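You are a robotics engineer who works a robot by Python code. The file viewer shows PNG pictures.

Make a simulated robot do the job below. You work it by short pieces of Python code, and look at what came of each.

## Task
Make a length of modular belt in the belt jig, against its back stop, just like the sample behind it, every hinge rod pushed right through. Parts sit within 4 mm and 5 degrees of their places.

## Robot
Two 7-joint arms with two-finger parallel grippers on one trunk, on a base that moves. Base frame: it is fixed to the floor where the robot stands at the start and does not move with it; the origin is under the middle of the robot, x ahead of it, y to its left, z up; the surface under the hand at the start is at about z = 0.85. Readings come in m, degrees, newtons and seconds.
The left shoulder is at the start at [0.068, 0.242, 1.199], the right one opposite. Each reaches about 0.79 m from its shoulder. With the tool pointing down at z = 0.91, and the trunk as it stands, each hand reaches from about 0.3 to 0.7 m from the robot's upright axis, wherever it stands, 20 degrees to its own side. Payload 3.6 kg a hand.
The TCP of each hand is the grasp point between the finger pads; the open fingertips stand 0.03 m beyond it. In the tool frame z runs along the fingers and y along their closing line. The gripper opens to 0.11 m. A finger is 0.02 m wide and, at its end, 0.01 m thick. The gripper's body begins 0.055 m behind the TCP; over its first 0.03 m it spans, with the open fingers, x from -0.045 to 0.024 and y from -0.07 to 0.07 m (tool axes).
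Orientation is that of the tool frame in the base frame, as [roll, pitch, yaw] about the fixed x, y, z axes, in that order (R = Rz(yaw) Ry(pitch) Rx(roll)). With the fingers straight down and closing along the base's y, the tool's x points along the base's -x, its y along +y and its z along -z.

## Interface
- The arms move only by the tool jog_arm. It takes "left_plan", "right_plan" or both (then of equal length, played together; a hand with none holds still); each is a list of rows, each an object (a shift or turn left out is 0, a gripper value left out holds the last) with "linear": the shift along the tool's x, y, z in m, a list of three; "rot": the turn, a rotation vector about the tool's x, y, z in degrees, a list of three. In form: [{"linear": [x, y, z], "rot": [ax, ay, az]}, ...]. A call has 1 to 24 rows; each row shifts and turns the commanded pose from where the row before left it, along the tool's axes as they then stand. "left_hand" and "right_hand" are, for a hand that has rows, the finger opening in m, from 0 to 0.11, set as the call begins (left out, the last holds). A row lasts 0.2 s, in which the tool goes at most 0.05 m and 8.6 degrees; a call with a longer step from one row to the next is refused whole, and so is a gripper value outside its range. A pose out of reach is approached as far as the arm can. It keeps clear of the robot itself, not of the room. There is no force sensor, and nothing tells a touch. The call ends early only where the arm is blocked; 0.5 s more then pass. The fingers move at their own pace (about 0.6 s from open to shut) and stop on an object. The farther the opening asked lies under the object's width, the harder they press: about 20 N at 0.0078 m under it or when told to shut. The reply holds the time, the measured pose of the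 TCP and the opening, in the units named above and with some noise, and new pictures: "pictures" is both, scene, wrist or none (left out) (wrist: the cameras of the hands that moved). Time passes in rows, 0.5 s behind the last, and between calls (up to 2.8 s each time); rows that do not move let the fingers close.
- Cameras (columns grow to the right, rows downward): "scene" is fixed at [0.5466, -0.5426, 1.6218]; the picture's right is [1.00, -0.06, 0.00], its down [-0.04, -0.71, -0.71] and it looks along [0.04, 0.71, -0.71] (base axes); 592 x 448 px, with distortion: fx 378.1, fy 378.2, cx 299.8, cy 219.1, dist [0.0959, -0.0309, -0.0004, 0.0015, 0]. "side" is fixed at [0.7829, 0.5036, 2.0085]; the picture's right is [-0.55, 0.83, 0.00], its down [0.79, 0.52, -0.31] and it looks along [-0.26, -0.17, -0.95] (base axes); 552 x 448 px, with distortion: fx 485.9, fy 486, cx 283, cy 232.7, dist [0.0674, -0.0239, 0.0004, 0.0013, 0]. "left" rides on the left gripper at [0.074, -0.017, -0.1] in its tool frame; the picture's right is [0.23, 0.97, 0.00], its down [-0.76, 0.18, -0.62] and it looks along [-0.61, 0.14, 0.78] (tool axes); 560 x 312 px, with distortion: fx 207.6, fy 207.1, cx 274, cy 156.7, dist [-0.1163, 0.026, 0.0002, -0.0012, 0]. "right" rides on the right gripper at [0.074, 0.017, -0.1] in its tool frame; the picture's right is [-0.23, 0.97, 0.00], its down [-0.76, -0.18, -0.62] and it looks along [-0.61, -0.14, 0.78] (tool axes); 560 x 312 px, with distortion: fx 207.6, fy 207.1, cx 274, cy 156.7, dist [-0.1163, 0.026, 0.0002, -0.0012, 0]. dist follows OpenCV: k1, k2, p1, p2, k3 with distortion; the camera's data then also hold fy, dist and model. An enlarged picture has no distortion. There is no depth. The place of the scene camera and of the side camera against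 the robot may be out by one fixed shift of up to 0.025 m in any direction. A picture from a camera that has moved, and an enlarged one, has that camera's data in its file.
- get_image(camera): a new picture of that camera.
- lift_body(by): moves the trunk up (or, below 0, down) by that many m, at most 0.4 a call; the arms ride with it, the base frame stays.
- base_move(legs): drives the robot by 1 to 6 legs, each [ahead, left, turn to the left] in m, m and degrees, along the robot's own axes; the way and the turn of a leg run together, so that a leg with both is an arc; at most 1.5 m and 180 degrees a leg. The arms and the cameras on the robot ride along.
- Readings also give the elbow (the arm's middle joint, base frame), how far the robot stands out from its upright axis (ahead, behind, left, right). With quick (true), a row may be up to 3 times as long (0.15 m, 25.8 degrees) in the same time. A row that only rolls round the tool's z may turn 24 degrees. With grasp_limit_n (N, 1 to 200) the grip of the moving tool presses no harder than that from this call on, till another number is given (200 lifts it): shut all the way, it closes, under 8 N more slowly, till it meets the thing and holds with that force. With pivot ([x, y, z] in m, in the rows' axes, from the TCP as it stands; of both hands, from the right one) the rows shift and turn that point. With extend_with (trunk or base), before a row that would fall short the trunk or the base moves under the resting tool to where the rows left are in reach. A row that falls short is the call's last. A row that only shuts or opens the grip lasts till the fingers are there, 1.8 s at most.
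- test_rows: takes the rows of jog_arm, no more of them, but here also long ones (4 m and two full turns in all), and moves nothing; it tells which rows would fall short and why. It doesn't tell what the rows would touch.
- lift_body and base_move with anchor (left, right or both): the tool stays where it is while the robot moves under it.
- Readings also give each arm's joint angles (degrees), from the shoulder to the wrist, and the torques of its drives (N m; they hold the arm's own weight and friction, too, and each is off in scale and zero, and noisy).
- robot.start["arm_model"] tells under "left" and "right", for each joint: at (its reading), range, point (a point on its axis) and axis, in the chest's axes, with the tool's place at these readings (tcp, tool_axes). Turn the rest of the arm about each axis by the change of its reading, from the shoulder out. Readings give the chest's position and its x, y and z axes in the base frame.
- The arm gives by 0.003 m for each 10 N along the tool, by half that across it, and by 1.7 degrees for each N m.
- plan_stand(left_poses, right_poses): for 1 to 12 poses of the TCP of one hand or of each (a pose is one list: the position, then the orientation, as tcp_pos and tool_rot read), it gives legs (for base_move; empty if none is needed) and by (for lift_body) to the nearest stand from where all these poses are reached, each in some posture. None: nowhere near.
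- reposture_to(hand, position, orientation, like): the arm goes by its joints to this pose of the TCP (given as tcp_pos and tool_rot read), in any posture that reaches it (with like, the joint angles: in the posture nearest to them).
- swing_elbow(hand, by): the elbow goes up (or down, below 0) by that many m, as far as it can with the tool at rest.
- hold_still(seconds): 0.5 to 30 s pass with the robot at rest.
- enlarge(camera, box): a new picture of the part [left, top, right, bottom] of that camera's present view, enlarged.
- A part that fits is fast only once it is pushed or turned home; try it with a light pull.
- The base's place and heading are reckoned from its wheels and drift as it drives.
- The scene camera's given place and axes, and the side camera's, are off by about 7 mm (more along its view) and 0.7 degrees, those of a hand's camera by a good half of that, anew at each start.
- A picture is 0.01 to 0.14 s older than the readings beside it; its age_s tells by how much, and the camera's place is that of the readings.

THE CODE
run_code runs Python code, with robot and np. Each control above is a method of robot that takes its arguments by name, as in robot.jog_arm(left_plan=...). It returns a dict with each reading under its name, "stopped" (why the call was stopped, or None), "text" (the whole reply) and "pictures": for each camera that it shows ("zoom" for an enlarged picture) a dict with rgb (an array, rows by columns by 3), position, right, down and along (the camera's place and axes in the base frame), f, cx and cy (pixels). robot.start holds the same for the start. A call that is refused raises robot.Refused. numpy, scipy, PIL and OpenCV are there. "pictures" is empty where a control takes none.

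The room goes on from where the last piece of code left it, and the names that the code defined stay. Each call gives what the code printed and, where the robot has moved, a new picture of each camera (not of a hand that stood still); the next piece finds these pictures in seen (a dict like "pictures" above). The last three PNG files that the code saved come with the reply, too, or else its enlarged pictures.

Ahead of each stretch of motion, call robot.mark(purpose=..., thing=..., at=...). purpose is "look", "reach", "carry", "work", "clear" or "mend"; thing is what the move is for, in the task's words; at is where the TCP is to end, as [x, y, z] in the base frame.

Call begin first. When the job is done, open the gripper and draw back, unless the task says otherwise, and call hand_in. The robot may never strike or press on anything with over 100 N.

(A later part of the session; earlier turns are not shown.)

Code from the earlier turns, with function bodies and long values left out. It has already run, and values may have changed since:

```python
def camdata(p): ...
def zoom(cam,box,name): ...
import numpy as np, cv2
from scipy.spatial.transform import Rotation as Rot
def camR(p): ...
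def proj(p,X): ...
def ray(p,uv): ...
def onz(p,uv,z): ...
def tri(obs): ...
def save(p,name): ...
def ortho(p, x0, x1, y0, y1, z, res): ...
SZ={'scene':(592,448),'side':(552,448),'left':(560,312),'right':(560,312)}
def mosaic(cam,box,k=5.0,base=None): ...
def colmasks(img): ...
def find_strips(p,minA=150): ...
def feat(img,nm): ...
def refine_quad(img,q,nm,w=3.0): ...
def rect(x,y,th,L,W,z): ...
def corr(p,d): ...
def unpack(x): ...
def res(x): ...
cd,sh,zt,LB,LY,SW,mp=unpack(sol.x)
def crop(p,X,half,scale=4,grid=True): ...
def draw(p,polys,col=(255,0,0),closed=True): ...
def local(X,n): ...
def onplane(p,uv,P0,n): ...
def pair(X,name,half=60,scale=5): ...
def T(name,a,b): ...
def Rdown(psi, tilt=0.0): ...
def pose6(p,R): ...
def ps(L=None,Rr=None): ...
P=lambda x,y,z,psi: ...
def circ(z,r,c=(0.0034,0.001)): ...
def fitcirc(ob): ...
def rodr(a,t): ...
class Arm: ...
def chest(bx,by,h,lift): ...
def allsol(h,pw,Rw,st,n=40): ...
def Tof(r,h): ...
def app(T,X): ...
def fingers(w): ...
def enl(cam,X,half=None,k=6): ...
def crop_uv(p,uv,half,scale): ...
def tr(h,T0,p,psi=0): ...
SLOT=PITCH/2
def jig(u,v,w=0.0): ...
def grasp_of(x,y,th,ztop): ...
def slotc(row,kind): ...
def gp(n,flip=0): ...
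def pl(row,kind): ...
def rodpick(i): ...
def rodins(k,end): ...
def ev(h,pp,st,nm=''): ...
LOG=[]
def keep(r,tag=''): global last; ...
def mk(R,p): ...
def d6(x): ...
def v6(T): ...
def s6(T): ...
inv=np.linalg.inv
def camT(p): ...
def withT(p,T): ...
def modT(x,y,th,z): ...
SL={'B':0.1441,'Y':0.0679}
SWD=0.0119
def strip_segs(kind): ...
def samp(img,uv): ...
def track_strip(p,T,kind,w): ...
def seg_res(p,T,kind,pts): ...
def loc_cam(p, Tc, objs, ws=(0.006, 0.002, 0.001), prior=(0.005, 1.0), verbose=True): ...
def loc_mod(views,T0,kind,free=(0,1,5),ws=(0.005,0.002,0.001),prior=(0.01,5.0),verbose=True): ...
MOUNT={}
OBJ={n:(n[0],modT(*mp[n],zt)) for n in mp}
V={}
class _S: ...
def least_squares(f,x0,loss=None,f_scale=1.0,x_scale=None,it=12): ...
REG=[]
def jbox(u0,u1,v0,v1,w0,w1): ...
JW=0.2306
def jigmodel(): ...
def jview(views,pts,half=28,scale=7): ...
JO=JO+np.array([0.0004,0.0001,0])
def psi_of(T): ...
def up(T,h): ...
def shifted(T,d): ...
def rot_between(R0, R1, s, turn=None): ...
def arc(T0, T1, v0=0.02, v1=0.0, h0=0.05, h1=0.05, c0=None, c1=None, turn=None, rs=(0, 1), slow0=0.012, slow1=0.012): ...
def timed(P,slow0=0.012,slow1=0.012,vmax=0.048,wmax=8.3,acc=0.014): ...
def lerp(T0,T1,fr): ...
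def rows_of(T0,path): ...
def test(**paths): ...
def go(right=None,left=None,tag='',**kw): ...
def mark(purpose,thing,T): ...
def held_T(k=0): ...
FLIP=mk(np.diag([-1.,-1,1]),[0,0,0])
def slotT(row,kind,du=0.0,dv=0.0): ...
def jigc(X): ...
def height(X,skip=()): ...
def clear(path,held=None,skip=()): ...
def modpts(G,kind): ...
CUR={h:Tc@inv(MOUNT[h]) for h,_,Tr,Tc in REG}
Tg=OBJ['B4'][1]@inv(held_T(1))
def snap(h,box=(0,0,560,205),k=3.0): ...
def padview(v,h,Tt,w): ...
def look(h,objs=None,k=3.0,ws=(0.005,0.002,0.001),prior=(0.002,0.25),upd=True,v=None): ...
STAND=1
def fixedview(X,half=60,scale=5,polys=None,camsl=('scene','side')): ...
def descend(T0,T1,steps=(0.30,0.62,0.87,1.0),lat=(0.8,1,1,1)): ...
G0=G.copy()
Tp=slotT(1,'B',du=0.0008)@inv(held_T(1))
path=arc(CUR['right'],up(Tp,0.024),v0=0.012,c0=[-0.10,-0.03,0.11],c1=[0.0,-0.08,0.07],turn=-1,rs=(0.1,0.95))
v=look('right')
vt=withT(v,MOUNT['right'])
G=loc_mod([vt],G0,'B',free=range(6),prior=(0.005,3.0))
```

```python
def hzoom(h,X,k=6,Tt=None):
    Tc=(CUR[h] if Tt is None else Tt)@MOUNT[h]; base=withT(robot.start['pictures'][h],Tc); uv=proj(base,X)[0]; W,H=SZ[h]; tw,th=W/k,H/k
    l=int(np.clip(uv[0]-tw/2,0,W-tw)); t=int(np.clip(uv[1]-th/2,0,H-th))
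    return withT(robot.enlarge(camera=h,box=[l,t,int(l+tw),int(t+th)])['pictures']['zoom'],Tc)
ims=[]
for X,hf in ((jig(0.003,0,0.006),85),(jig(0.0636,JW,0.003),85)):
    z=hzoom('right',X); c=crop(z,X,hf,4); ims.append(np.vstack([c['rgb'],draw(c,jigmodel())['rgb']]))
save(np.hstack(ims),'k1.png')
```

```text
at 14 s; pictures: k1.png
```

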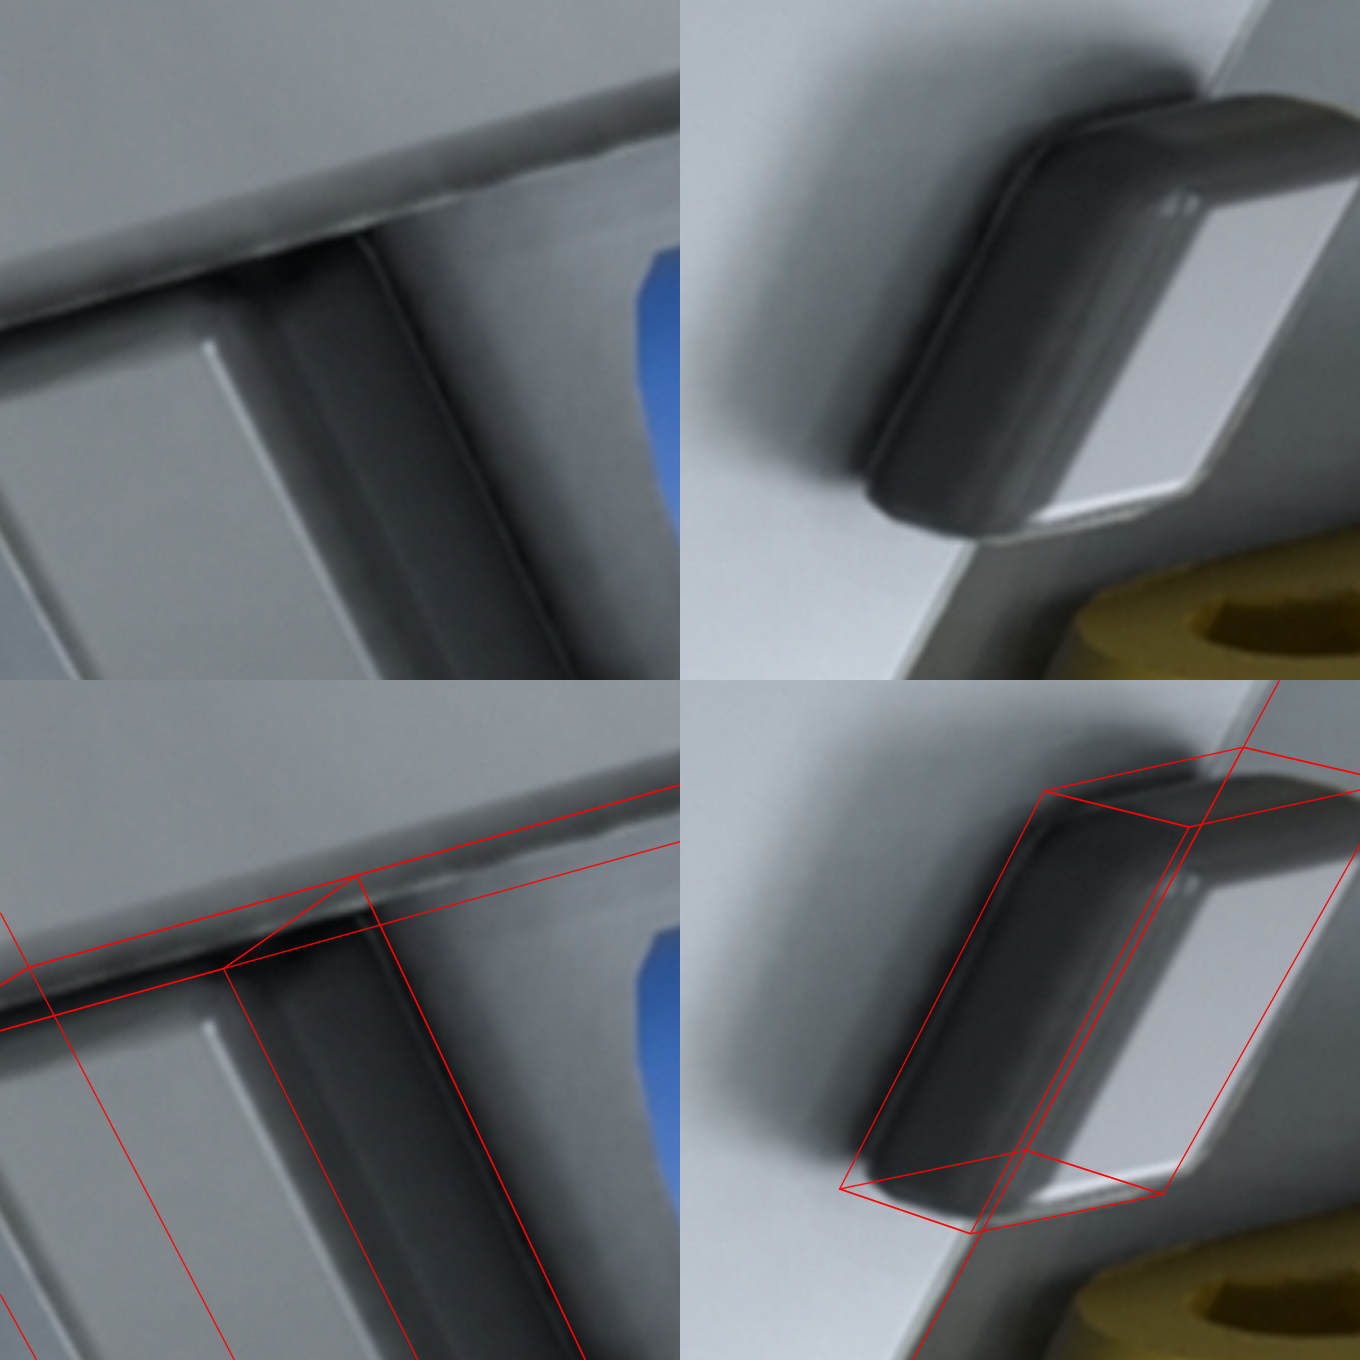

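```python
RB=d6(np.r_[0,0,0,np.radians(-0.75),0,0])
Ge=G@RB
Tp=slotT(1,'B',du=0.0007)@inv(Ge); Tq=slotT(1,'B',du=0.0)@inv(Ge)
print(s6(inv(CUR['right'])@Tp))
go(right=descend(CUR['right'],Tp,steps=(0.25,0.55,0.82,1.0),lat=(1,1,1,1))+[Tq],tag='set B4')
v=look('right'); vt=withT(v,MOUNT['right']); G1=loc_mod([vt],G,'B',free=range(6),prior=(0.005,3.0))
print('module vs slot',s6(inv(slotT(1,'B'))@CUR['right']@G1@RB)); save(v,'k1.png')
```

```text
[-0.76 0.66 23.14]mm [-0.08 0.27 0.08]deg
  set B4 right t=15.1 rows 5 w=0.0172 read-pred [1.  0.5 0.6] [-0.02 -0.23  0.08] q [  86   10  -88   69 -133  104   55] chest [0.1645, 0.2515, 1.2026]
  loc: {'B1': (15, 0.04), 'B5': (172, 0.04), 'Y1': (17, 0.04), 'Y7': (94, 0.15)}
  seen-pred (tool) [-0.23 -0.23 -0.44]mm [0.05 0.19 -0.11]deg  true-read [-3.17  0.2  -1.02] [ 0.12 -0.05  0.53]
  mod: [[72, 72, 14, 14]] [0.04] shift [-0.00 0.00 0.00]mm [-0.02 -0.01 -0.01]deg
module vs slot [0.29 0.12 0.50]mm [-0.21 -0.06 0.10]deg
at 15 s; pictures: scene, right, side, k1.png
```

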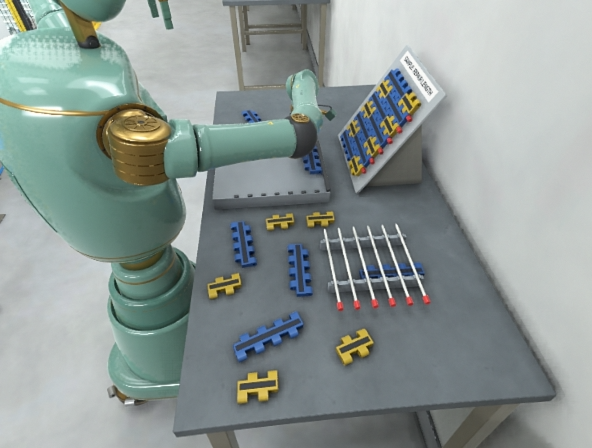

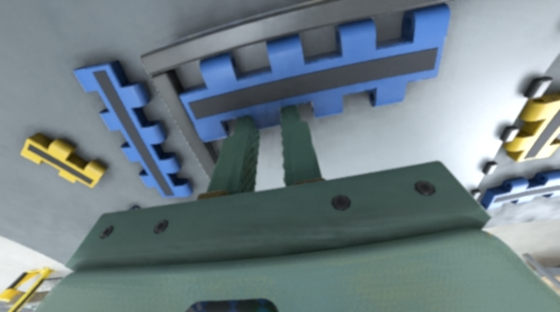

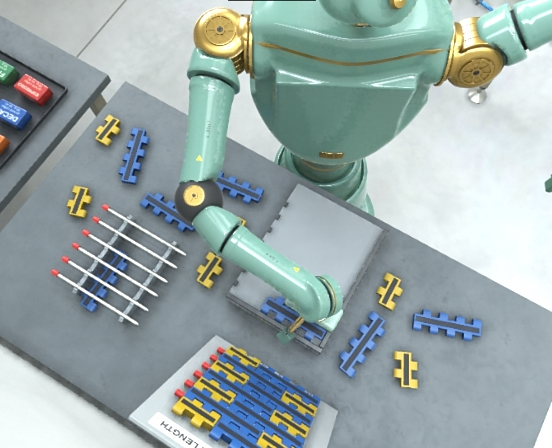

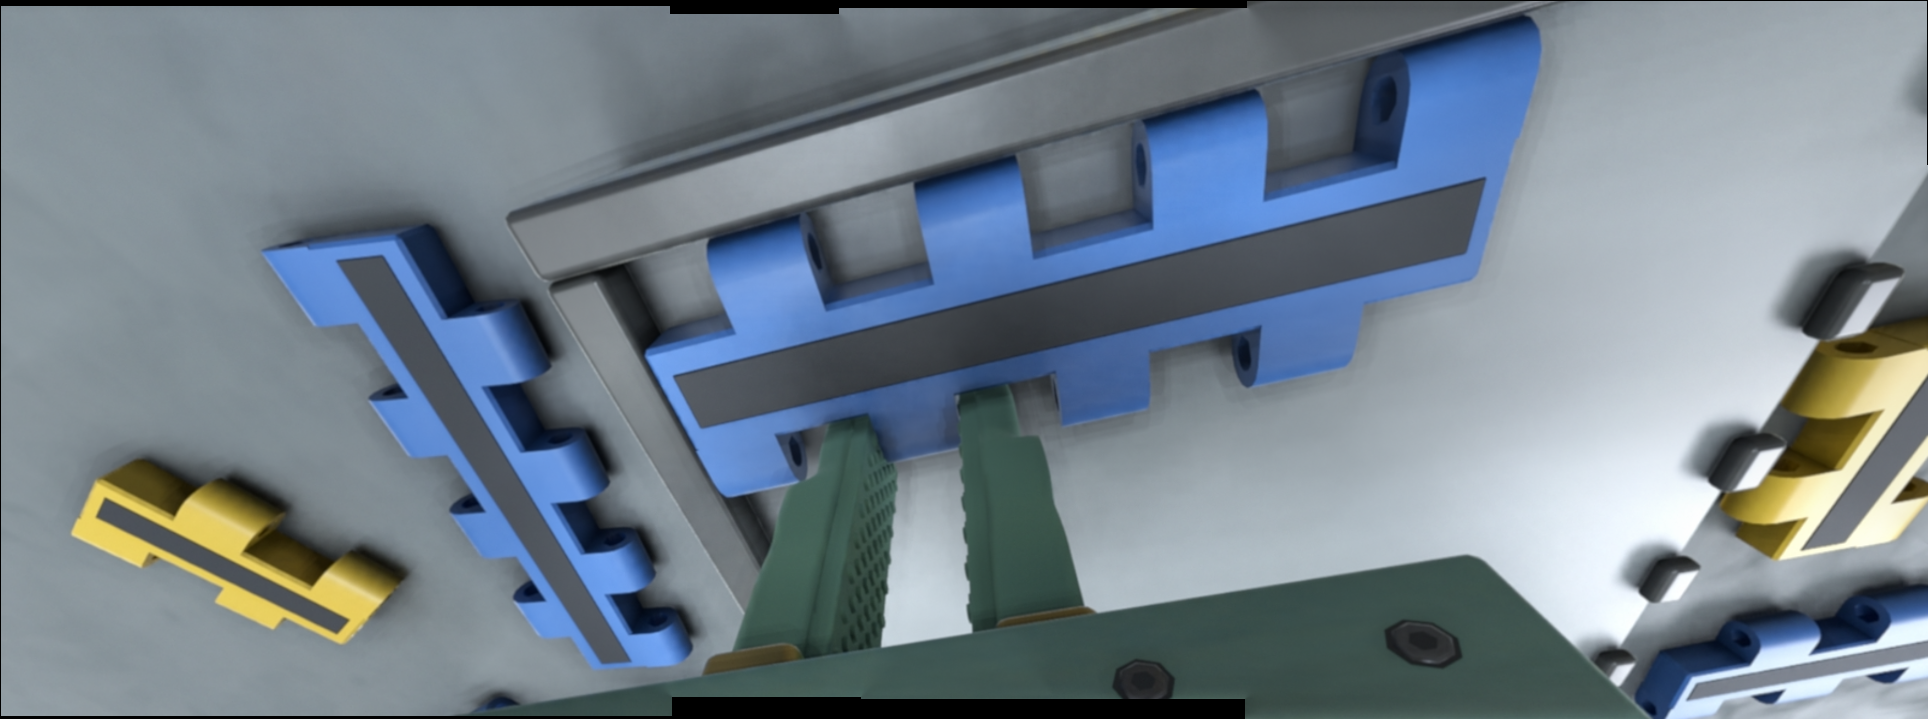

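```python
def release(h,thing,w=0.028):
    mark('clear',thing,CUR[h]); go(**{h:[CUR[h]],h+'_hand':w},tag='open')
def grasp_pose(n,psi_near,k=0):
    c=[OBJ[n][1]@F@inv(held_T(k)) for F in (np.eye(4),FLIP)]
    return min(c,key=lambda T:abs((psi_of(T)-psi_near+180)%360-180))
def jigviews():
    return [corr(mosaic('side',[222,180,392,355],5.0,base=robot.start['pictures']['side']),cd['side']),corr(mosaic('scene',[210,135,335,210],5.0,base=robot.start['pictures']['scene']),cd['scene'])]
PLACED={}
def measure(names_=None,views=None,free=(0,1,5)):
    views=views or jigviews()
    for n in (names_ or PLACED):
        k,T=OBJ[n]; T2=loc_mod(views,T,k,free=free,ws=(0.003,0.001),prior=(0.001,0.5)); OBJ[n]=(k,T2); print('   ',n,'row',PLACED[n],'vs slot',s6(inv(slotT(PLACED[n],k))@T2))
    return views
def put(n,row,T):
    x=v6(inv(slotT(row,n[0]))@T); OBJ[n]=(n[0],slotT(row,n[0])@d6(np.r_[x[0],x[1],0,0,0,x[5]])); PLACED[n]=row
put('B4',1,CUR['right']@G1)
Tg=grasp_pose('Y2',-90)
path=arc(CUR['right'],up(Tg,0.024),v0=0.018,h0=0.04,h1=0.09,turn=1)
ok=test(right=path); clear(path)
if ok:
    release('right','blue belt module in row 1')
    mark('reach','yellow belt module',Tg); go(right=path,tag='to Y2')
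    v=look('right'); print(s6(inv(CUR['right'])@Tg)); vs=measure(free=(0,1,2,5)); save(v,'k1.png')
```

```text
test {'right': 14} every row is in reach
  clearance mm [2, 15, 24, 31, 35, 38, 38, 36, 32, 65, 54, 39, 23, 12]
  open right t=15.7 rows 1 w=0.0284 read-pred [ 0.9  0.  -0.4] [-0. -0.  0.] q [  86   10  -88   69 -133  104   55] chest [0.1644, 0.2515, 1.2026]
  to Y2 right t=19.0 rows 14 w=0.0284 read-pred [-0.5 -0.9 -1.8] [ 0.22 -0.05  0.14] q [  93   61 -103  111 -125   88  -36] chest [0.1644, 0.2512, 1.2026]
  loc: {'B1': (113, 0.13), 'Y1': (94, 0.12), 'Y2': (94, 0.06)}
  seen-pred (tool) [-1.46 -0.96 0.31]mm [0.06 0.08 -0.09]deg  true-read [-1.84  0.03  0.28] [-0.02  0.06  0.48]
[1.42 0.99 23.69]mm [-0.06 -0.08 0.09]deg
  mod: [[72, 72, 14, 14], [72, 3, 14, 1]] [0.14, 0.08] shift [0.04 -0.00 -0.17]mm [0.00 0.00 -0.06]deg
    B4 row 1 vs slot [0.33 0.12 -0.17]mm [0.00 0.00 0.04]deg
at 19 s; pictures: scene, right, side, k1.png
```

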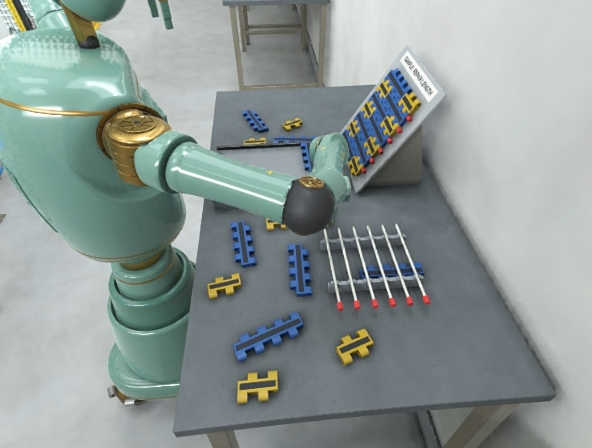

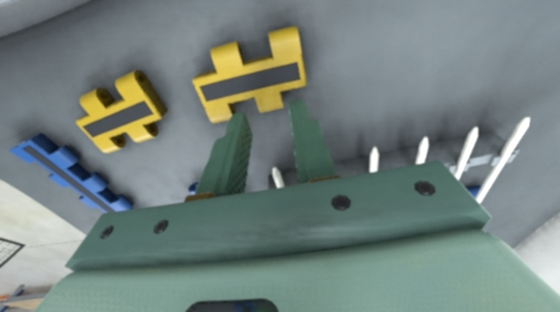

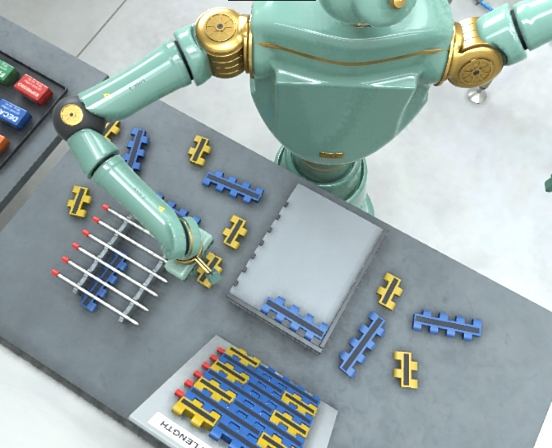

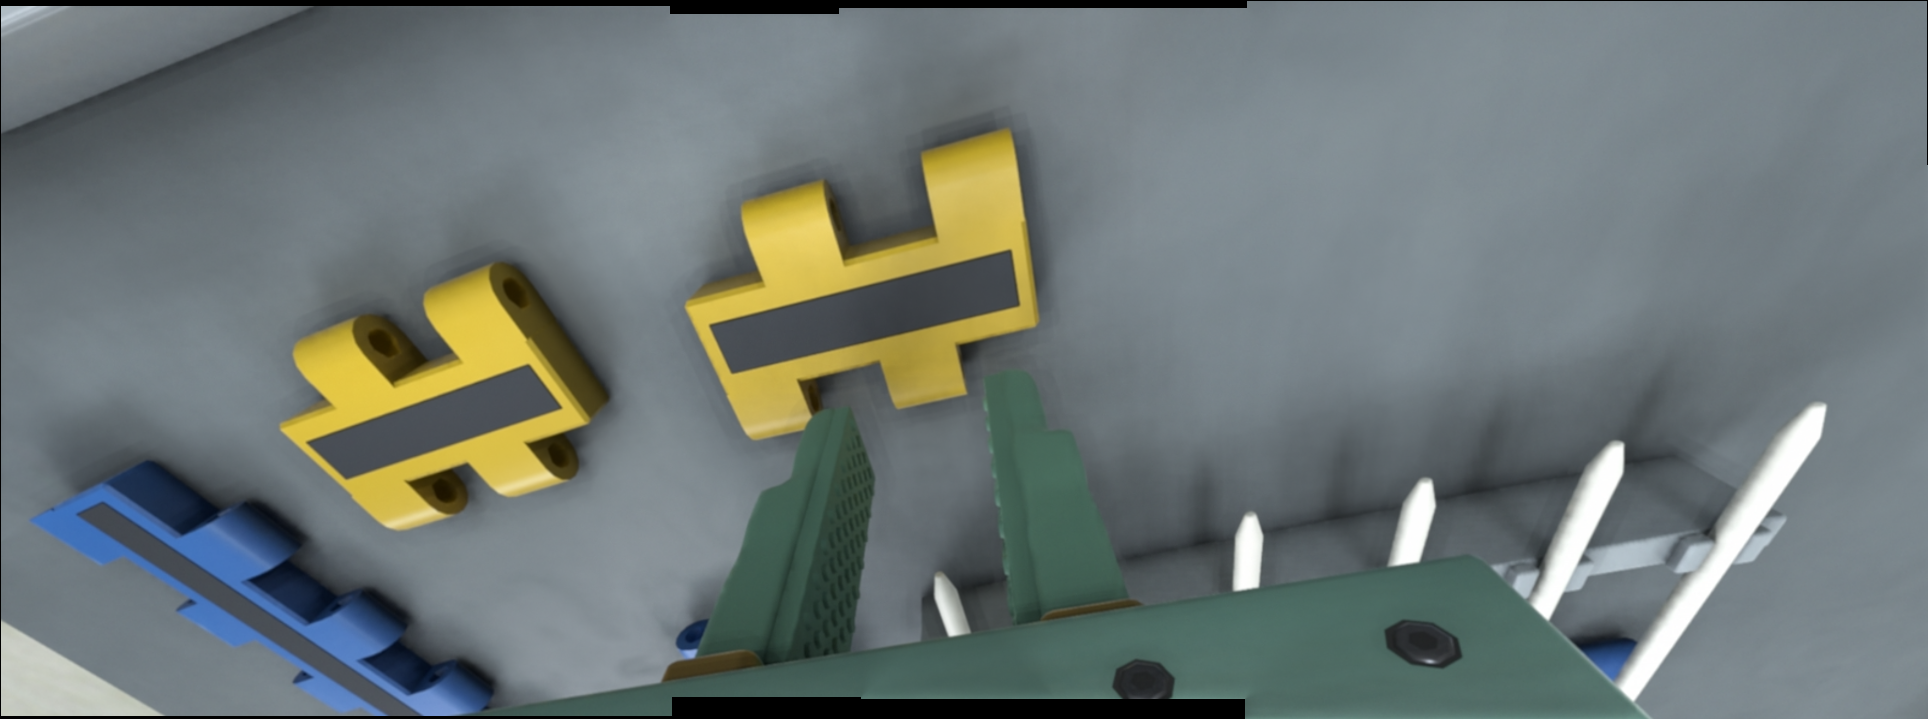

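```python
CMD={'right':REG[0][3]@inv(MOUNT['right']),'left':CUR['left'].copy()}
CAL={'right':[(1,CMD['right'].copy(),CMD['right'].copy())],'left':[(1,CMD['left'].copy(),CMD['left'].copy())]}
prev=CMD['right'].copy()
for i in (2,4,5,6):
    h,st,Tr,Tc,pred=REG[i]; CMD['right']=CMD['right']@inv(prev)@pred; prev=Tc@inv(MOUNT['right']); CAL['right'].append((1,CMD['right'].copy(),prev.copy()))
XT={'right':np.eye(4),'left':np.eye(4)}; AW={}
def calib(h,show=True):
    D=CAL[h]; sts=sorted({d[0] for d in D}); A0={s_:[d[2]@inv(d[1]) for d in D if d[0]==s_][-1] for s_ in sts}; c0=mk(np.eye(3),[0.55,0.25,0.92])
    def parts(x): return d6(x[:6]),{s_:c0@d6(x[6+6*i:12+6*i])@inv(c0)@A0[s_] for i,s_ in enumerate(sts)}
    def rs(x):
        X,A=parts(x); return np.array([v6(inv(A[s_]@C@X)@T) for s_,C,T in D])
    sg=np.r_[[0.0005]*3,[np.radians(0.12)]*3]
    f=lambda x:np.r_[(rs(x)/sg).ravel(),x[:3]/0.002,x[3:6]/np.radians(0.5),x[6:]/0.05]
    x=least_squares(f,np.zeros(6+6*len(sts))).x; XT[h],A=parts(x); AW[h]=A[sts[-1]]
    if show:
        print('X',s6(XT[h]))
        for r_,d in list(zip(rs(x),D))[-8:]: print('  ',d[0],np.round(d[2][:3,3],2),np.round(r_[:3]*1000,2),np.round(np.degrees(r_[3:]),2))
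calib('right')
```

```text
X [-0.32 0.22 0.02]mm [0.05 -0.02 -0.26]deg
   1 [0.38 0.45 1.2 ] [ 0.15  0.35 -0.05] [ 0.05  0.03 -0.04]
   1 [0.85 0.2  0.91] [ 0.38  0.07 -0.41] [-0.06 -0.02  0.04]
   1 [0.61 0.47 0.94] [ 0.33 -0.02  0.24] [-0.03 -0.19  0.1 ]
   1 [0.61 0.47 0.92] [ 0.02 -0.26 -0.21] [ 0.02  0.01 -0.01]
   1 [0.65 0.18 0.9 ] [-0.9  -0.13  0.43] [ 0.03  0.16 -0.1 ]
at 19 s; pictures: none, as the robot has not moved
```

```python
lib7=r'''
def rows_h(h,path):
    Xi=inv(XT[h]); return rows_of(CUR[h]@Xi,[T@Xi for T in path])
def test(start=None,**paths):
    t=robot.test_rows(**{h+'_plan':rows_h(h,p) for h,p in paths.items()})['text']; print('  test',{h:len(p) for h,p in paths.items()},t); return 'every row is in reach' in t
def go(right=None,left=None,tag='',**kw):
    paths={h:p for h,p in (('right',right),('left',left)) if p is not None}
    n=max(len(p) for p in paths.values()); prev={h:Tof(last,h) for h in paths}
    for h in paths: paths[h]=list(paths[h])+[paths[h][-1]]*(n-len(paths[h]))
    r=keep(robot.jog_arm(**{h+'_plan':rows_h(h,p) for h,p in paths.items()},**kw),tag)
    if r['stopped']: print('STOPPED',r['stopped'],r['text'])
    for h,p in paths.items():
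        D=XT[h]@inv(CUR[h])@p[-1]@inv(XT[h]); pred=prev[h]@D; CMD[h]=CMD[h]@D; CUR[h]=p[-1].copy(); Tr=Tof(r,h)
        print(f"  {tag} {h} t={r['time']} rows {n} w={r[h+'_width']} read-pred",np.round((Tr[:3,3]-pred[:3,3])*1000,1),np.round(Rot.from_matrix(Tr[:3,:3]@pred[:3,:3].T).as_rotvec(degrees=True),2),'q',np.round(r[h+'_joint angles']).astype(int),'chest z',r['chest position'][2])
    if r['stopped']: raise RuntimeError('stopped')
    return r
def look(h,objs=None,k=3.0,ws=(0.005,0.002,0.001),prior=(0.002,0.25),upd=True,v=None,cal=True):
    if v is None: v=snap(h,k=k)
    Tc=loc_cam(v,CUR[h]@MOUNT[h],OBJ if objs is None else objs,ws=ws,prior=prior); Tt=Tc@inv(MOUNT[h]); Tr=Tof(last,h)
    print('  seen-pred (tool)',s6(inv(CUR[h])@Tt),' true-read',np.round((Tt[:3,3]-Tr[:3,3])*1000,2),np.round(Rot.from_matrix(Tt[:3,:3]@Tr[:3,:3].T).as_rotvec(degrees=True),2))
    if upd:
        CUR[h]=Tt
        if cal: CAL[h].append((STAND,CMD[h].copy(),Tt.copy()))
    return withT(v,Tc)
HELD={}
def pinch(h,n,Tg,k=0):
    d=v6(inv(CUR[h])@Tg); assert np.abs(d[:2]).max()<0.008 and 0.014<d[2]<0.04, d
    go(**{h:descend(CUR[h],Tg,steps=(0.3,0.68,0.92,1.0),lat=(0.9,1,1,1))},tag='down')
    r=go(**{h:[CUR[h]],h+'_hand':0.0},tag='close')
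    assert 0.0155<r[h+'_width']<0.0195, 'grip width'
    v=snap(h,box=(140,0,470,150)); G=loc_mod([withT(v,MOUNT[h])],held_T(k),n[0],free=range(6),prior=(0.005,1.0))
    assert np.abs(v6(inv(held_T(k))@G)[:3]).max()<0.0025
    HELD[h]=dict(n=n,k=k,G0=G); del OBJ[n]; return v
def held_now(h,v):
    H=HELD[h]; G=loc_mod([withT(v,MOUNT[h])],H['G0'],H['n'][0],free=range(6),ws=(0.003,0.001),prior=(0.005,1.0))
    # take the roll about the module's length as it was on the table
    r0=v6(inv(held_T(H['k']))@H['G0'])[3]; H['G']=G@d6(np.r_[0,0,0,-r0,0,0]); return H['G']
def hover_check(h,row):
    v=look(h); G=held_now(h,v); print('  module vs slot',s6(inv(slotT(row,HELD[h]['n'][0]))@CUR[h]@G)); return v
def outline(kind,T):
    N=8 if kind=='B' else 4; P=[]
    for i in range(N):
        a=(i-N/2)*SLOT+0.00055; b=a+SLOT-0.0011; sg=-1 if i%2==0 else 1
        P.append(app(T,[[a,sg*0.0113,-0.0003],[a,sg*0.01905,-0.0003],[b,sg*0.01905,-0.0003],[b,sg*0.0113,-0.0003]]))
    return P+[app(T,rect(0,0,0,SL[kind],SWD,0))]
'''
open('lib7.py','w').write(lib7); exec(lib7)
JO[2]-=0.0002
for n in PLACED: put(n,PLACED[n],OBJ[n][1])
DV=-0.0003
pinch('right','Y2',Tg)
Tp=slotT(1,'Y',du=0.0007,dv=DV)@inv(held_T(0))
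path=arc(CUR['right'],up(Tp,0.021),v0=0.03,h0=0.07,h1=0.025,turn=-1)
ok=test(right=path); clear(path,modpts(held_T(0),'Y'))
```

```text
down right t=20.0 rows 4 w=0.0284 read-pred [ 0.6 -0.1 -0.1] [0.08 0.06 0.09] q [  90   60 -104  108 -126   85  -35] chest z 1.2026
  close right t=20.6 rows 1 w=0.0172 read-pred [0.2 1.5 1.9] [0. 0. 0.] q [  90   60 -104  108 -125   85  -35] chest z 1.2026
  mod: [[33, 33, 14, 14]] [0.03] shift [-0.04 0.13 -0.30]mm [0.03 0.12 -0.31]deg
  test {'right': 14} every row is in reach
  clearance mm [13, 38, 55, 67, 20, 25, 27, 27, 27, 24, 21, 15, 10, 7]
at 21 s; pictures: scene, right, side, 268_zoom.png, 269_zoom.png, 270_zoom.png
```

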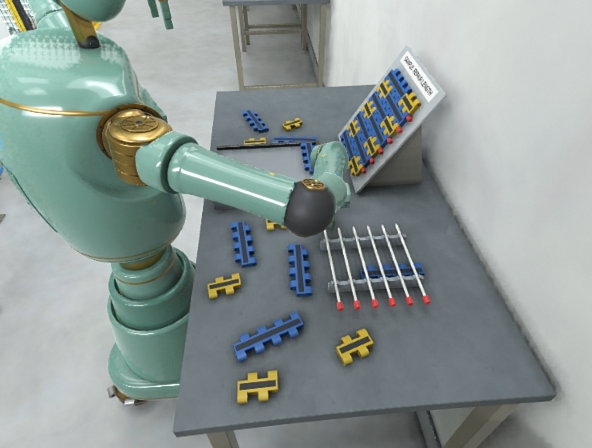

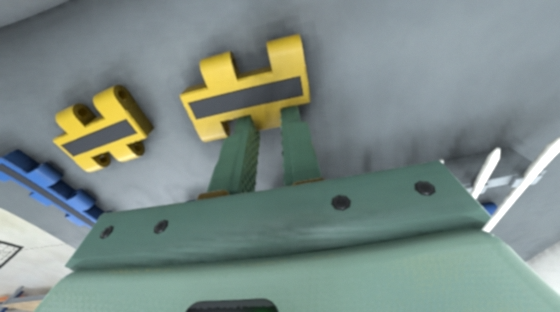

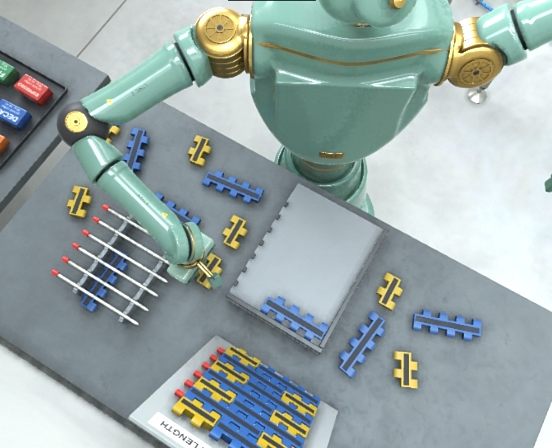

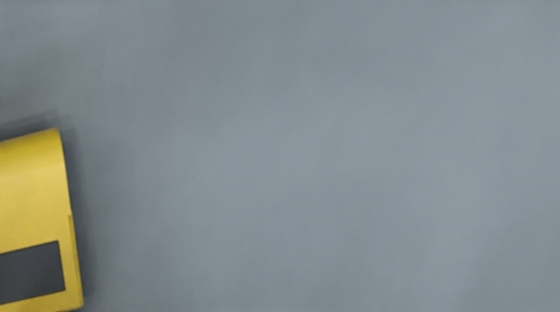

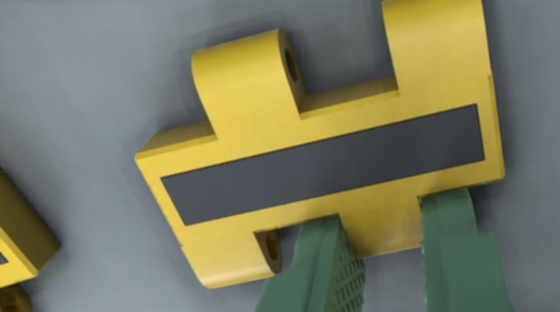

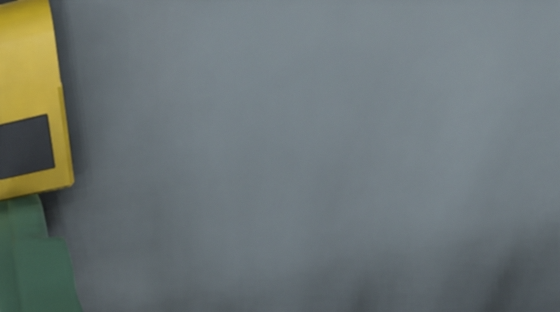

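```python
def small(v,name='k1.png',w=1100):
    im=v['rgb'] if isinstance(v,dict) else v
    save(cv2.resize(im,(w,int(im.shape[0]*w/im.shape[1])),interpolation=cv2.INTER_AREA),name)
mark('carry','yellow belt module to row 1 of the jig',Tp)
go(right=path,tag='carry Y2')
v=hover_check('right',1)
small(draw(v,outline('Y',slotT(1,'Y',dv=DV))+outline('B',OBJ['B4'][1])))
```

```text
carry Y2 right t=23.8 rows 14 w=0.0173 read-pred [-0.1 -0.9 -0.9] [-0.34 -0.04 -0.17] q [  86   39  -87  103 -133  106   58] chest z 1.2026
  loc: {'B1': (37, 0.12), 'B2': (78, 0.06), 'B5': (127, 0.11), 'Y1': (79, 0.11), 'Y3': (14, 0.06), 'Y7': (35, 0.18), 'B4': (152, 0.1)}
  seen-pred (tool) [1.01 -0.48 0.39]mm [-0.09 -0.02 0.08]deg  true-read [-2.41  0.1  -1.19] [0.21 0.03 0.48]
  mod: [[33, 33, 14, 14]] [0.03] shift [-0.00 -0.01 -0.06]mm [-0.05 -0.04 -0.02]deg
  module vs slot [0.67 -0.19 20.23]mm [-0.02 0.17 -0.40]deg
at 24 s; pictures: scene, right, side, k1.png
```

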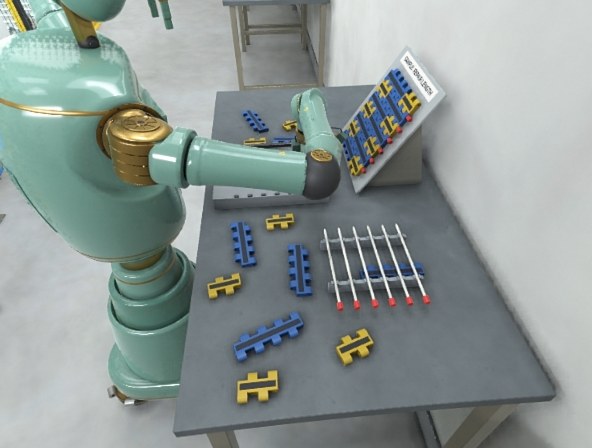

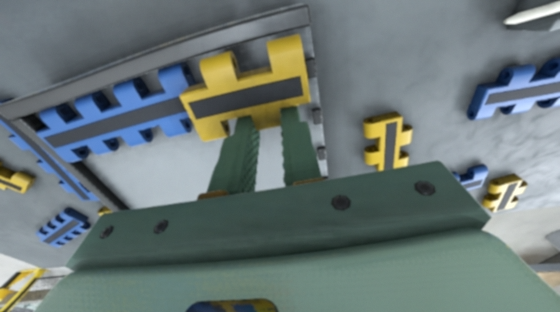

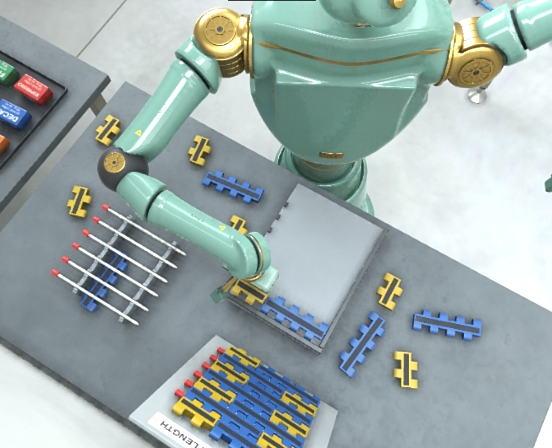

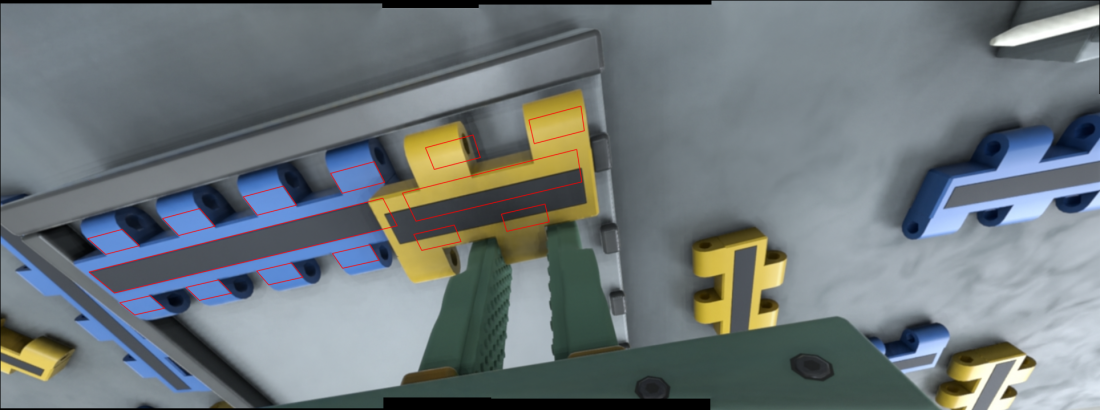

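```python
def setdown(h,row,Tm,nudge=0.0,dz=-0.0002):
    H=HELD[h]; Tp=up(Tm,dz)@inv(H['G']); d=v6(inv(CUR[h])@Tp); print('  correction',s6(inv(CUR[h])@Tp))
    assert np.abs(d[:2]).max()<0.005 and np.abs(np.degrees(d[3:])).max()<2
    p=descend(CUR[h],Tp,steps=(0.15,0.5,0.85,1.0),lat=(1,1,1,1))
    if nudge: p.append(shifted(Tp,jig(-nudge,0)-jig(0,0)))
    go(**{h:p},tag='set')
    v=look(h); G=held_now(h,v); Tm2=CUR[h]@G; e=v6(inv(slotT(row,H['n'][0]))@Tm2); print('  set: module vs slot',s6(d6(e)))
    good=abs(e[2])<0.0012 and np.abs(np.degrees(e[3:])).max()<1.2 and np.abs(e[:2]).max()<0.002
    if good: put(H['n'],row,Tm2)
    return good,v
good,v=setdown('right',1,slotT(1,'Y',du=0.0008,dv=DV),nudge=0.0007)
if good:
    Tg=grasp_pose('Y1',-90)
    path=arc(CUR['right'],up(Tg,0.024),v0=0.018,h0=0.03,h1=0.08,turn=1)
    ok=test(right=path); clear(path)
    if ok:
        release('right','yellow belt module in row 1')
        mark('reach','yellow belt module',Tg); go(right=path,tag='to Y1')
        v=look('right'); print(s6(inv(CUR['right'])@Tg)); vs=measure()
small(v)
```

```text
correction [-0.91 0.56 20.45]mm [0.17 -0.02 -0.40]deg
  set right t=25.0 rows 5 w=0.0173 read-pred [-1.5  0.7  0.7] [ 0.03 -0.02 -0.1 ] q [  84   39  -88  102 -134  104   59] chest z 1.2026
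  loc: {'B1': (37, 0.11), 'B2': (56, 0.09), 'B5': (64, 0.08), 'Y1': (59, 0.12), 'Y3': (14, 0.08), 'Y7': (17, 0.16), 'B4': (172, 0.11)}
  seen-pred (tool) [-1.27 -0.85 -0.47]mm [-0.14 0.05 0.26]deg  true-read [-2.21  0.29 -1.47] [0.04 0.   0.33]
  mod: [[33, 33, 14, 14]] [0.03] shift [-0.00 -0.03 -0.02]mm [-0.07 -0.02 -0.01]deg
  set: module vs slot [1.00 1.30 0.31]mm [-0.07 0.16 -0.25]deg
  test {'right': 15} every row is in reach
  clearance mm [1, 12, 19, 24, 28, 30, 30, 83, 81, 63, 57, 47, 34, 21, 12]
  open right t=25.6 rows 1 w=0.0282 read-pred [ 0.1  0.3 -2.8] [-0.   0.1  0.2] q [  84   39  -88  102 -134  104   59] chest z 1.2026
  to Y1 right t=29.0 rows 15 w=0.0282 read-pred [ 0.7 -0.3  2. ] [-0.13  0.02  0.24] q [  90   64 -105  133 -135   91  -21] chest z 1.2026
  loc: {'B1': (122, 0.03), 'Y1': (94, 0.05), 'B7': (24, 0.05)}
  seen-pred (tool) [-1.22 1.14 1.05]mm [0.04 0.07 -0.46]deg  true-read [-1.49 -0.75 -1.85] [ 0.17 -0.04  0.36]
[1.21 -1.11 22.95]mm [-0.04 -0.07 0.46]deg
  mod: [[72, 72, 14, 14], [72, 72, 14, 14]] [0.16, 0.14] shift [0.03 -0.02 0.00]mm [0.00 0.00 0.00]deg
    B4 row 1 vs slot [0.37 0.10 0.00]mm [0.00 0.00 0.04]deg
  mod: [[33, 33, 14, 14], [1, 9, 14, 0]] [0.07, 0.28] shift [0.27 -0.21 0.00]mm [0.00 0.00 0.25]deg
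    Y2 row 1 vs slot [1.27 1.08 0.00]mm [0.00 0.00 0.00]deg
at 29 s; pictures: scene, right, side, k1.png
```

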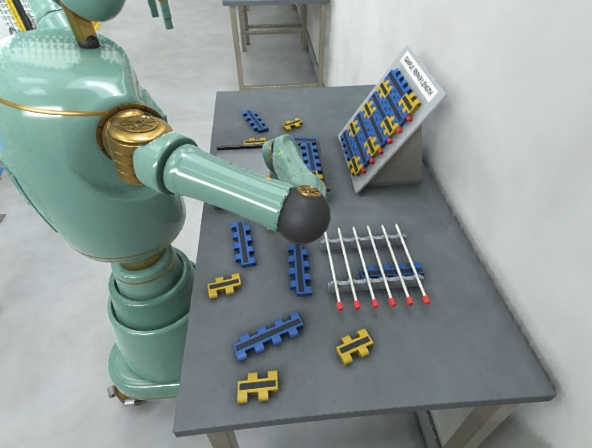

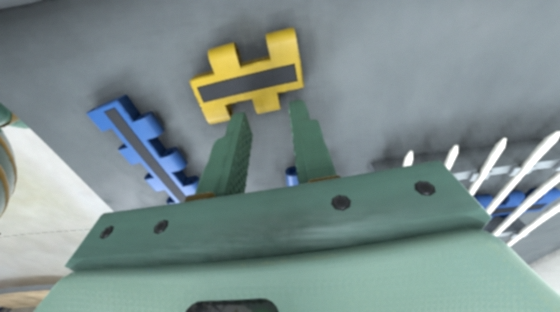

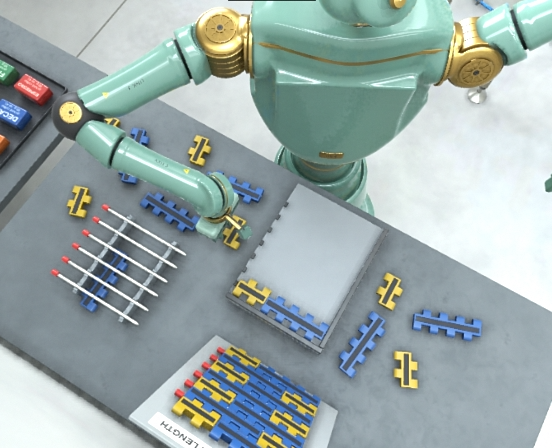

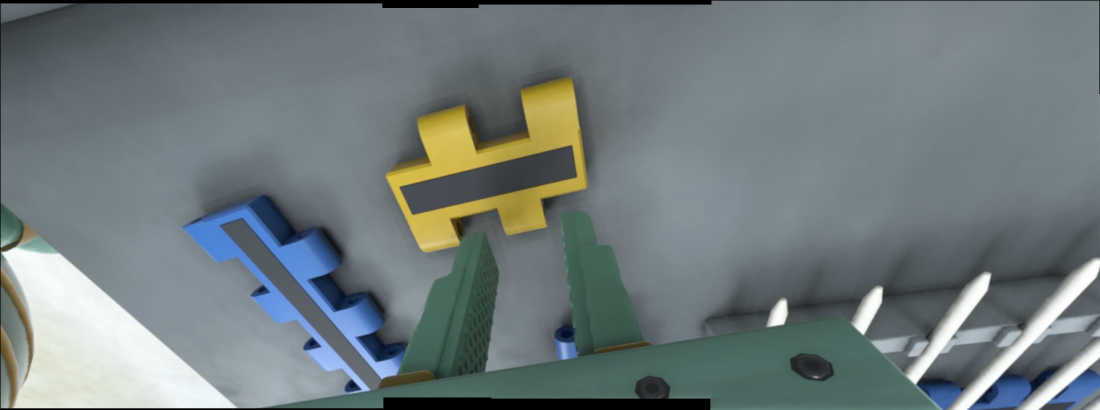

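```python
calib('right')
for tag,l in LOG: print(tag,l['time'],l['right_joint angles'],l['right_joint torques'],l['chest position'])
```

```text
X [-0.39 0.20 0.05]mm [0.05 -0.03 -0.25]deg
   1 [0.38 0.45 1.2 ] [ 0.13  0.52 -0.18] [ 0.06  0.05 -0.04]
   1 [0.85 0.2  0.91] [ 0.48  0.03 -0.58] [-0.06 -0.02  0.04]
   1 [0.61 0.47 0.94] [ 0.39 -0.1   0.11] [-0.05 -0.18  0.1 ]
   1 [0.61 0.47 0.92] [ 0.07 -0.33 -0.33] [ 0.    0.02 -0.01]
   1 [0.65 0.18 0.9 ] [-0.76 -0.17  0.25] [ 0.02  0.16 -0.09]
   1 [0.62 0.32 0.94] [0.68 0.5  0.26] [ 0.06 -0.04 -0.02]
   1 [0.62 0.32 0.92] [-0.61 -0.37 -0.21] [-0.08  0.01  0.24]
   1 [0.55 0.18 0.9 ] [-0.41 -0.06  0.66] [ 0.04  0.   -0.23]
base1 3.8 [128.3, 2.5, -85.2, 94.0, -96.7, 114.3, -124.0] [18.21, 2.95, 7.09, -4.33, 0.12, -0.18, -0.04] [0.1642, 0.2516, 1.2022]
to B4 8.3 [91.3, 36.6, -100.1, 45.1, -110.7, 91.0, -77.7] [26.53, -0.37, 5.19, -1.81, 0.09, -0.12, -0.03] [0.1646, 0.2513, 1.2022]
down B4 9.4 [87.9, 33.8, -99.3, 39.8, -109.6, 88.3, -79.0] [26.46, -0.07, 5.31, -1.69, 0.16, -0.25, -0.03] [0.1647, 0.2514, 1.2022]
close 10.6 [87.9, 33.9, -99.3, 40.0, -109.6, 88.3, -78.9] [25.09, 0.12, 5.03, -1.9, 0.08, -0.12, 0.02] [0.1645, 0.2514, 1.2022]
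carry B4 14.1 [89.5, 10.7, -88.9, 70.1, -130.3, 105.1, 54.7] [26.24, -1.17, 7.92, 0.71, 0.01, -0.26, 0.02] [0.1646, 0.2514, 1.2022]
set B4 15.1 [86.2, 10.3, -88.0, 69.4, -133.4, 103.9, 55.0] [25.73, -1.69, 7.66, 0.36, -0.05, -0.29, -0.01] [0.1645, 0.2515, 1.2026]
open 15.7 [86.2, 10.2, -88.0, 69.0, -133.4, 103.9, 54.9] [26.08, -1.66, 7.21, 1.28, 0.09, -0.18, 0.0] [0.1644, 0.2515, 1.2026]
to Y2 19.0 [92.7, 61.4, -103.3, 110.6, -124.7, 88.4, -36.1] [17.67, -0.49, 7.47, 0.03, 0.11, -0.2, 0.03] [0.1644, 0.2512, 1.2026]
down 20.0 [89.6, 60.1, -103.6, 108.3, -125.5, 85.3, -34.9] [18.22, 0.15, 7.8, 0.81, 0.08, -0.22, 0.02] [0.1645, 0.2513, 1.2026]
close 20.6 [89.6, 60.0, -103.6, 108.2, -125.4, 85.4, -35.0] [18.64, -0.33, 7.89, 0.66, 0.1, -0.18, -0.04] [0.1645, 0.2513, 1.2026]
carry Y2 23.8 [86.3, 39.2, -87.2, 103.0, -133.4, 106.4, 58.3] [21.89, -0.6, 8.6, 1.11, 0.09, -0.22, -0.01] [0.1645, 0.2513, 1.2026]
set 25.0 [83.9, 38.9, -87.8, 102.3, -134.5, 104.1, 59.1] [20.71, -0.76, 8.08, 0.76, 0.02, -0.28, 0.03] [0.1644, 0.2513, 1.2026]
open 25.6 [83.9, 38.9, -87.8, 102.2, -134.5, 103.9, 58.8] [21.55, -0.71, 7.99, 0.66, 0.07, -0.18, 0.02] [0.1644, 0.2513, 1.2026]
to Y1 29.0 [89.9, 63.9, -104.7, 132.6, -134.8, 91.4, -21.2] [14.66, -0.28, 6.72, 1.64, 0.1, -0.2, 0.01] [0.1644, 0.2512, 1.2026]
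at 29 s; pictures: none, as the robot has not moved
```

```python
def carry_path(h,Tp,hov=0.0175,v0=0.03,h0=0.06,h1=0.02,turn=None,**kw):
    Th=up(Tp,hov)
    return arc(CUR[h],up(Th,0.004),v0=v0,v1=0.006,h0=h0,h1=h1,turn=turn,slow1=0.010,**kw)+[up(Th,0.0012),up(Th,0.0002),Th]
def slot_off(row,kind,dl,du): return slotT(row,kind)@d6(np.r_[dl,du,0,0,0,0])
pinch('right','Y1',Tg)
Tm=slot_off(2,'Y',0.0006,0.0003); Tp=Tm@inv(HELD['right']['G0'])
Tp=mk(Rdown(psi_of(Tp)),Tp[:3,3])
path=carry_path('right',Tp,turn=-1)
ok=test(right=path); clear(path,modpts(held_T(0),'Y'))
if ok:
    mark('carry','yellow belt module to row 2 of the jig',Tp); go(right=path,tag='carry Y1')
    v=hover_check('right',2); small(v)
```

```text
down right t=30.1 rows 4 w=0.0282 read-pred [ 0.8  0.3 -1.3] [ 0.07 -0.05 -0.04] q [  88   62 -107  130 -137   88  -18] chest z 1.2026
  close right t=30.6 rows 1 w=0.0168 read-pred [-0.7  0.7  0.9] [0. 0. 0.] q [  88   62 -107  131 -137   88  -18] chest z 1.2026
  mod: [[33, 33, 14, 14]] [0.03] shift [0.03 0.42 -0.26]mm [-0.05 0.05 -0.08]deg
  test {'right': 18} every row is in reach
  clearance mm [13, 35, 51, 8, 15, 20, 23, 25, 26, 26, 25, 23, 19, 15, 8, 5, 4, 4]
  carry Y1 right t=34.6 rows 18 w=0.0169 read-pred [ 1.9 -0.7 -0.4] [ 0.08 -0.01 -0.14] q [  86   11  -86   78 -136  108   60] chest z 1.2026
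  loc: {'B1': (52, 0.08), 'B5': (172, 0.09), 'B6': (74, 0.08), 'Y6': (43, 0.21), 'Y7': (94, 0.1), 'B4': (125, 0.22)}
  seen-pred (tool) [2.00 -0.23 -0.45]mm [-0.01 0.10 0.19]deg  true-read [-2.86 -0.58  0.12] [ 0.09 -0.1   0.34]
  mod: [[33, 33, 14, 14]] [0.03] shift [-0.02 -0.04 -0.02]mm [-0.09 -0.00 0.01]deg
  module vs slot [0.71 -1.82 17.98]mm [-0.19 0.06 -0.18]deg
at 35 s; pictures: scene, right, side, k1.png
```

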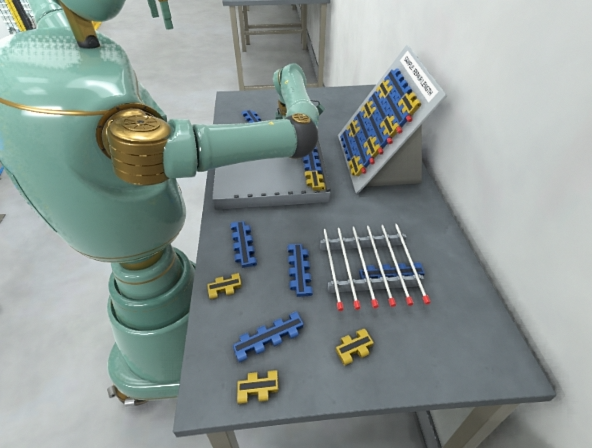

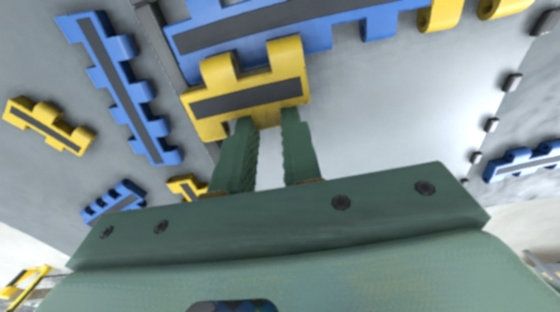

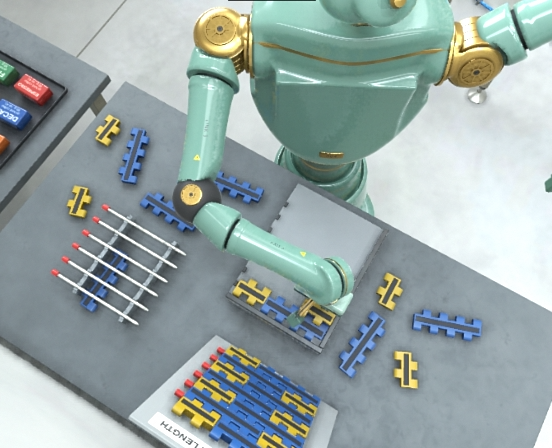

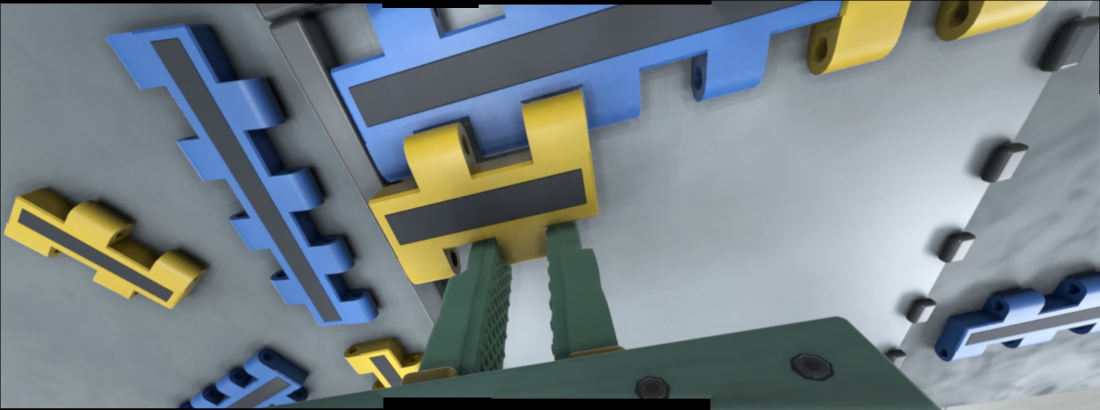

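```python
def lower(h,row,Tm,z1,steps,lat):
    H=HELD[h]; Tp=up(Tm,z1)@inv(H['G']); d=v6(inv(CUR[h])@Tp); print('  correction',s6(inv(CUR[h])@Tp))
    assert np.abs(d[:2]).max()<0.005 and np.abs(np.degrees(d[3:])).max()<2
    go(**{h:descend(CUR[h],Tp,steps=steps,lat=lat)},tag='lower')
    v=look(h); G=held_now(h,v); e=v6(inv(Tm)@CUR[h]@G); print('  module vs aim',s6(d6(e)),'vs slot',s6(inv(slotT(row,H['n'][0]))@CUR[h]@G)); return e,v
e,v=lower('right',2,Tm,0.0,steps=(0.1,0.3,0.65,0.92,1.0),lat=(1,1,1,1,1))
small(v)
```

```text
correction [-2.06 0.20 17.91]mm [0.06 -0.19 -0.18]deg
  lower right t=35.9 rows 5 w=0.0169 read-pred [ 0.7 -0.4  0.6] [-0.05 -0.19 -0.18] q [  84   11  -87   77 -137  106   61] chest z 1.2026
  loc: {'B1': (23, 0.12), 'B5': (172, 0.1), 'B6': (32, 0.07), 'Y6': (30, 0.12), 'Y7': (71, 0.14), 'B4': (112, 0.28)}
  seen-pred (tool) [-0.42 -0.58 -0.24]mm [-0.04 0.20 0.16]deg  true-read [-3.91  0.4  -0.25] [ 0.11 -0.11  0.36]
  mod: [[33, 33, 14, 14]] [0.03] shift [-0.03 -0.05 0.02]mm [-0.11 -0.05 0.01]deg
  module vs aim [0.49 0.32 0.35]mm [-0.22 -0.01 -0.16]deg vs slot [1.09 0.62 0.35]mm [-0.22 -0.01 -0.16]deg
at 36 s; pictures: scene, right, side, k1.png
```

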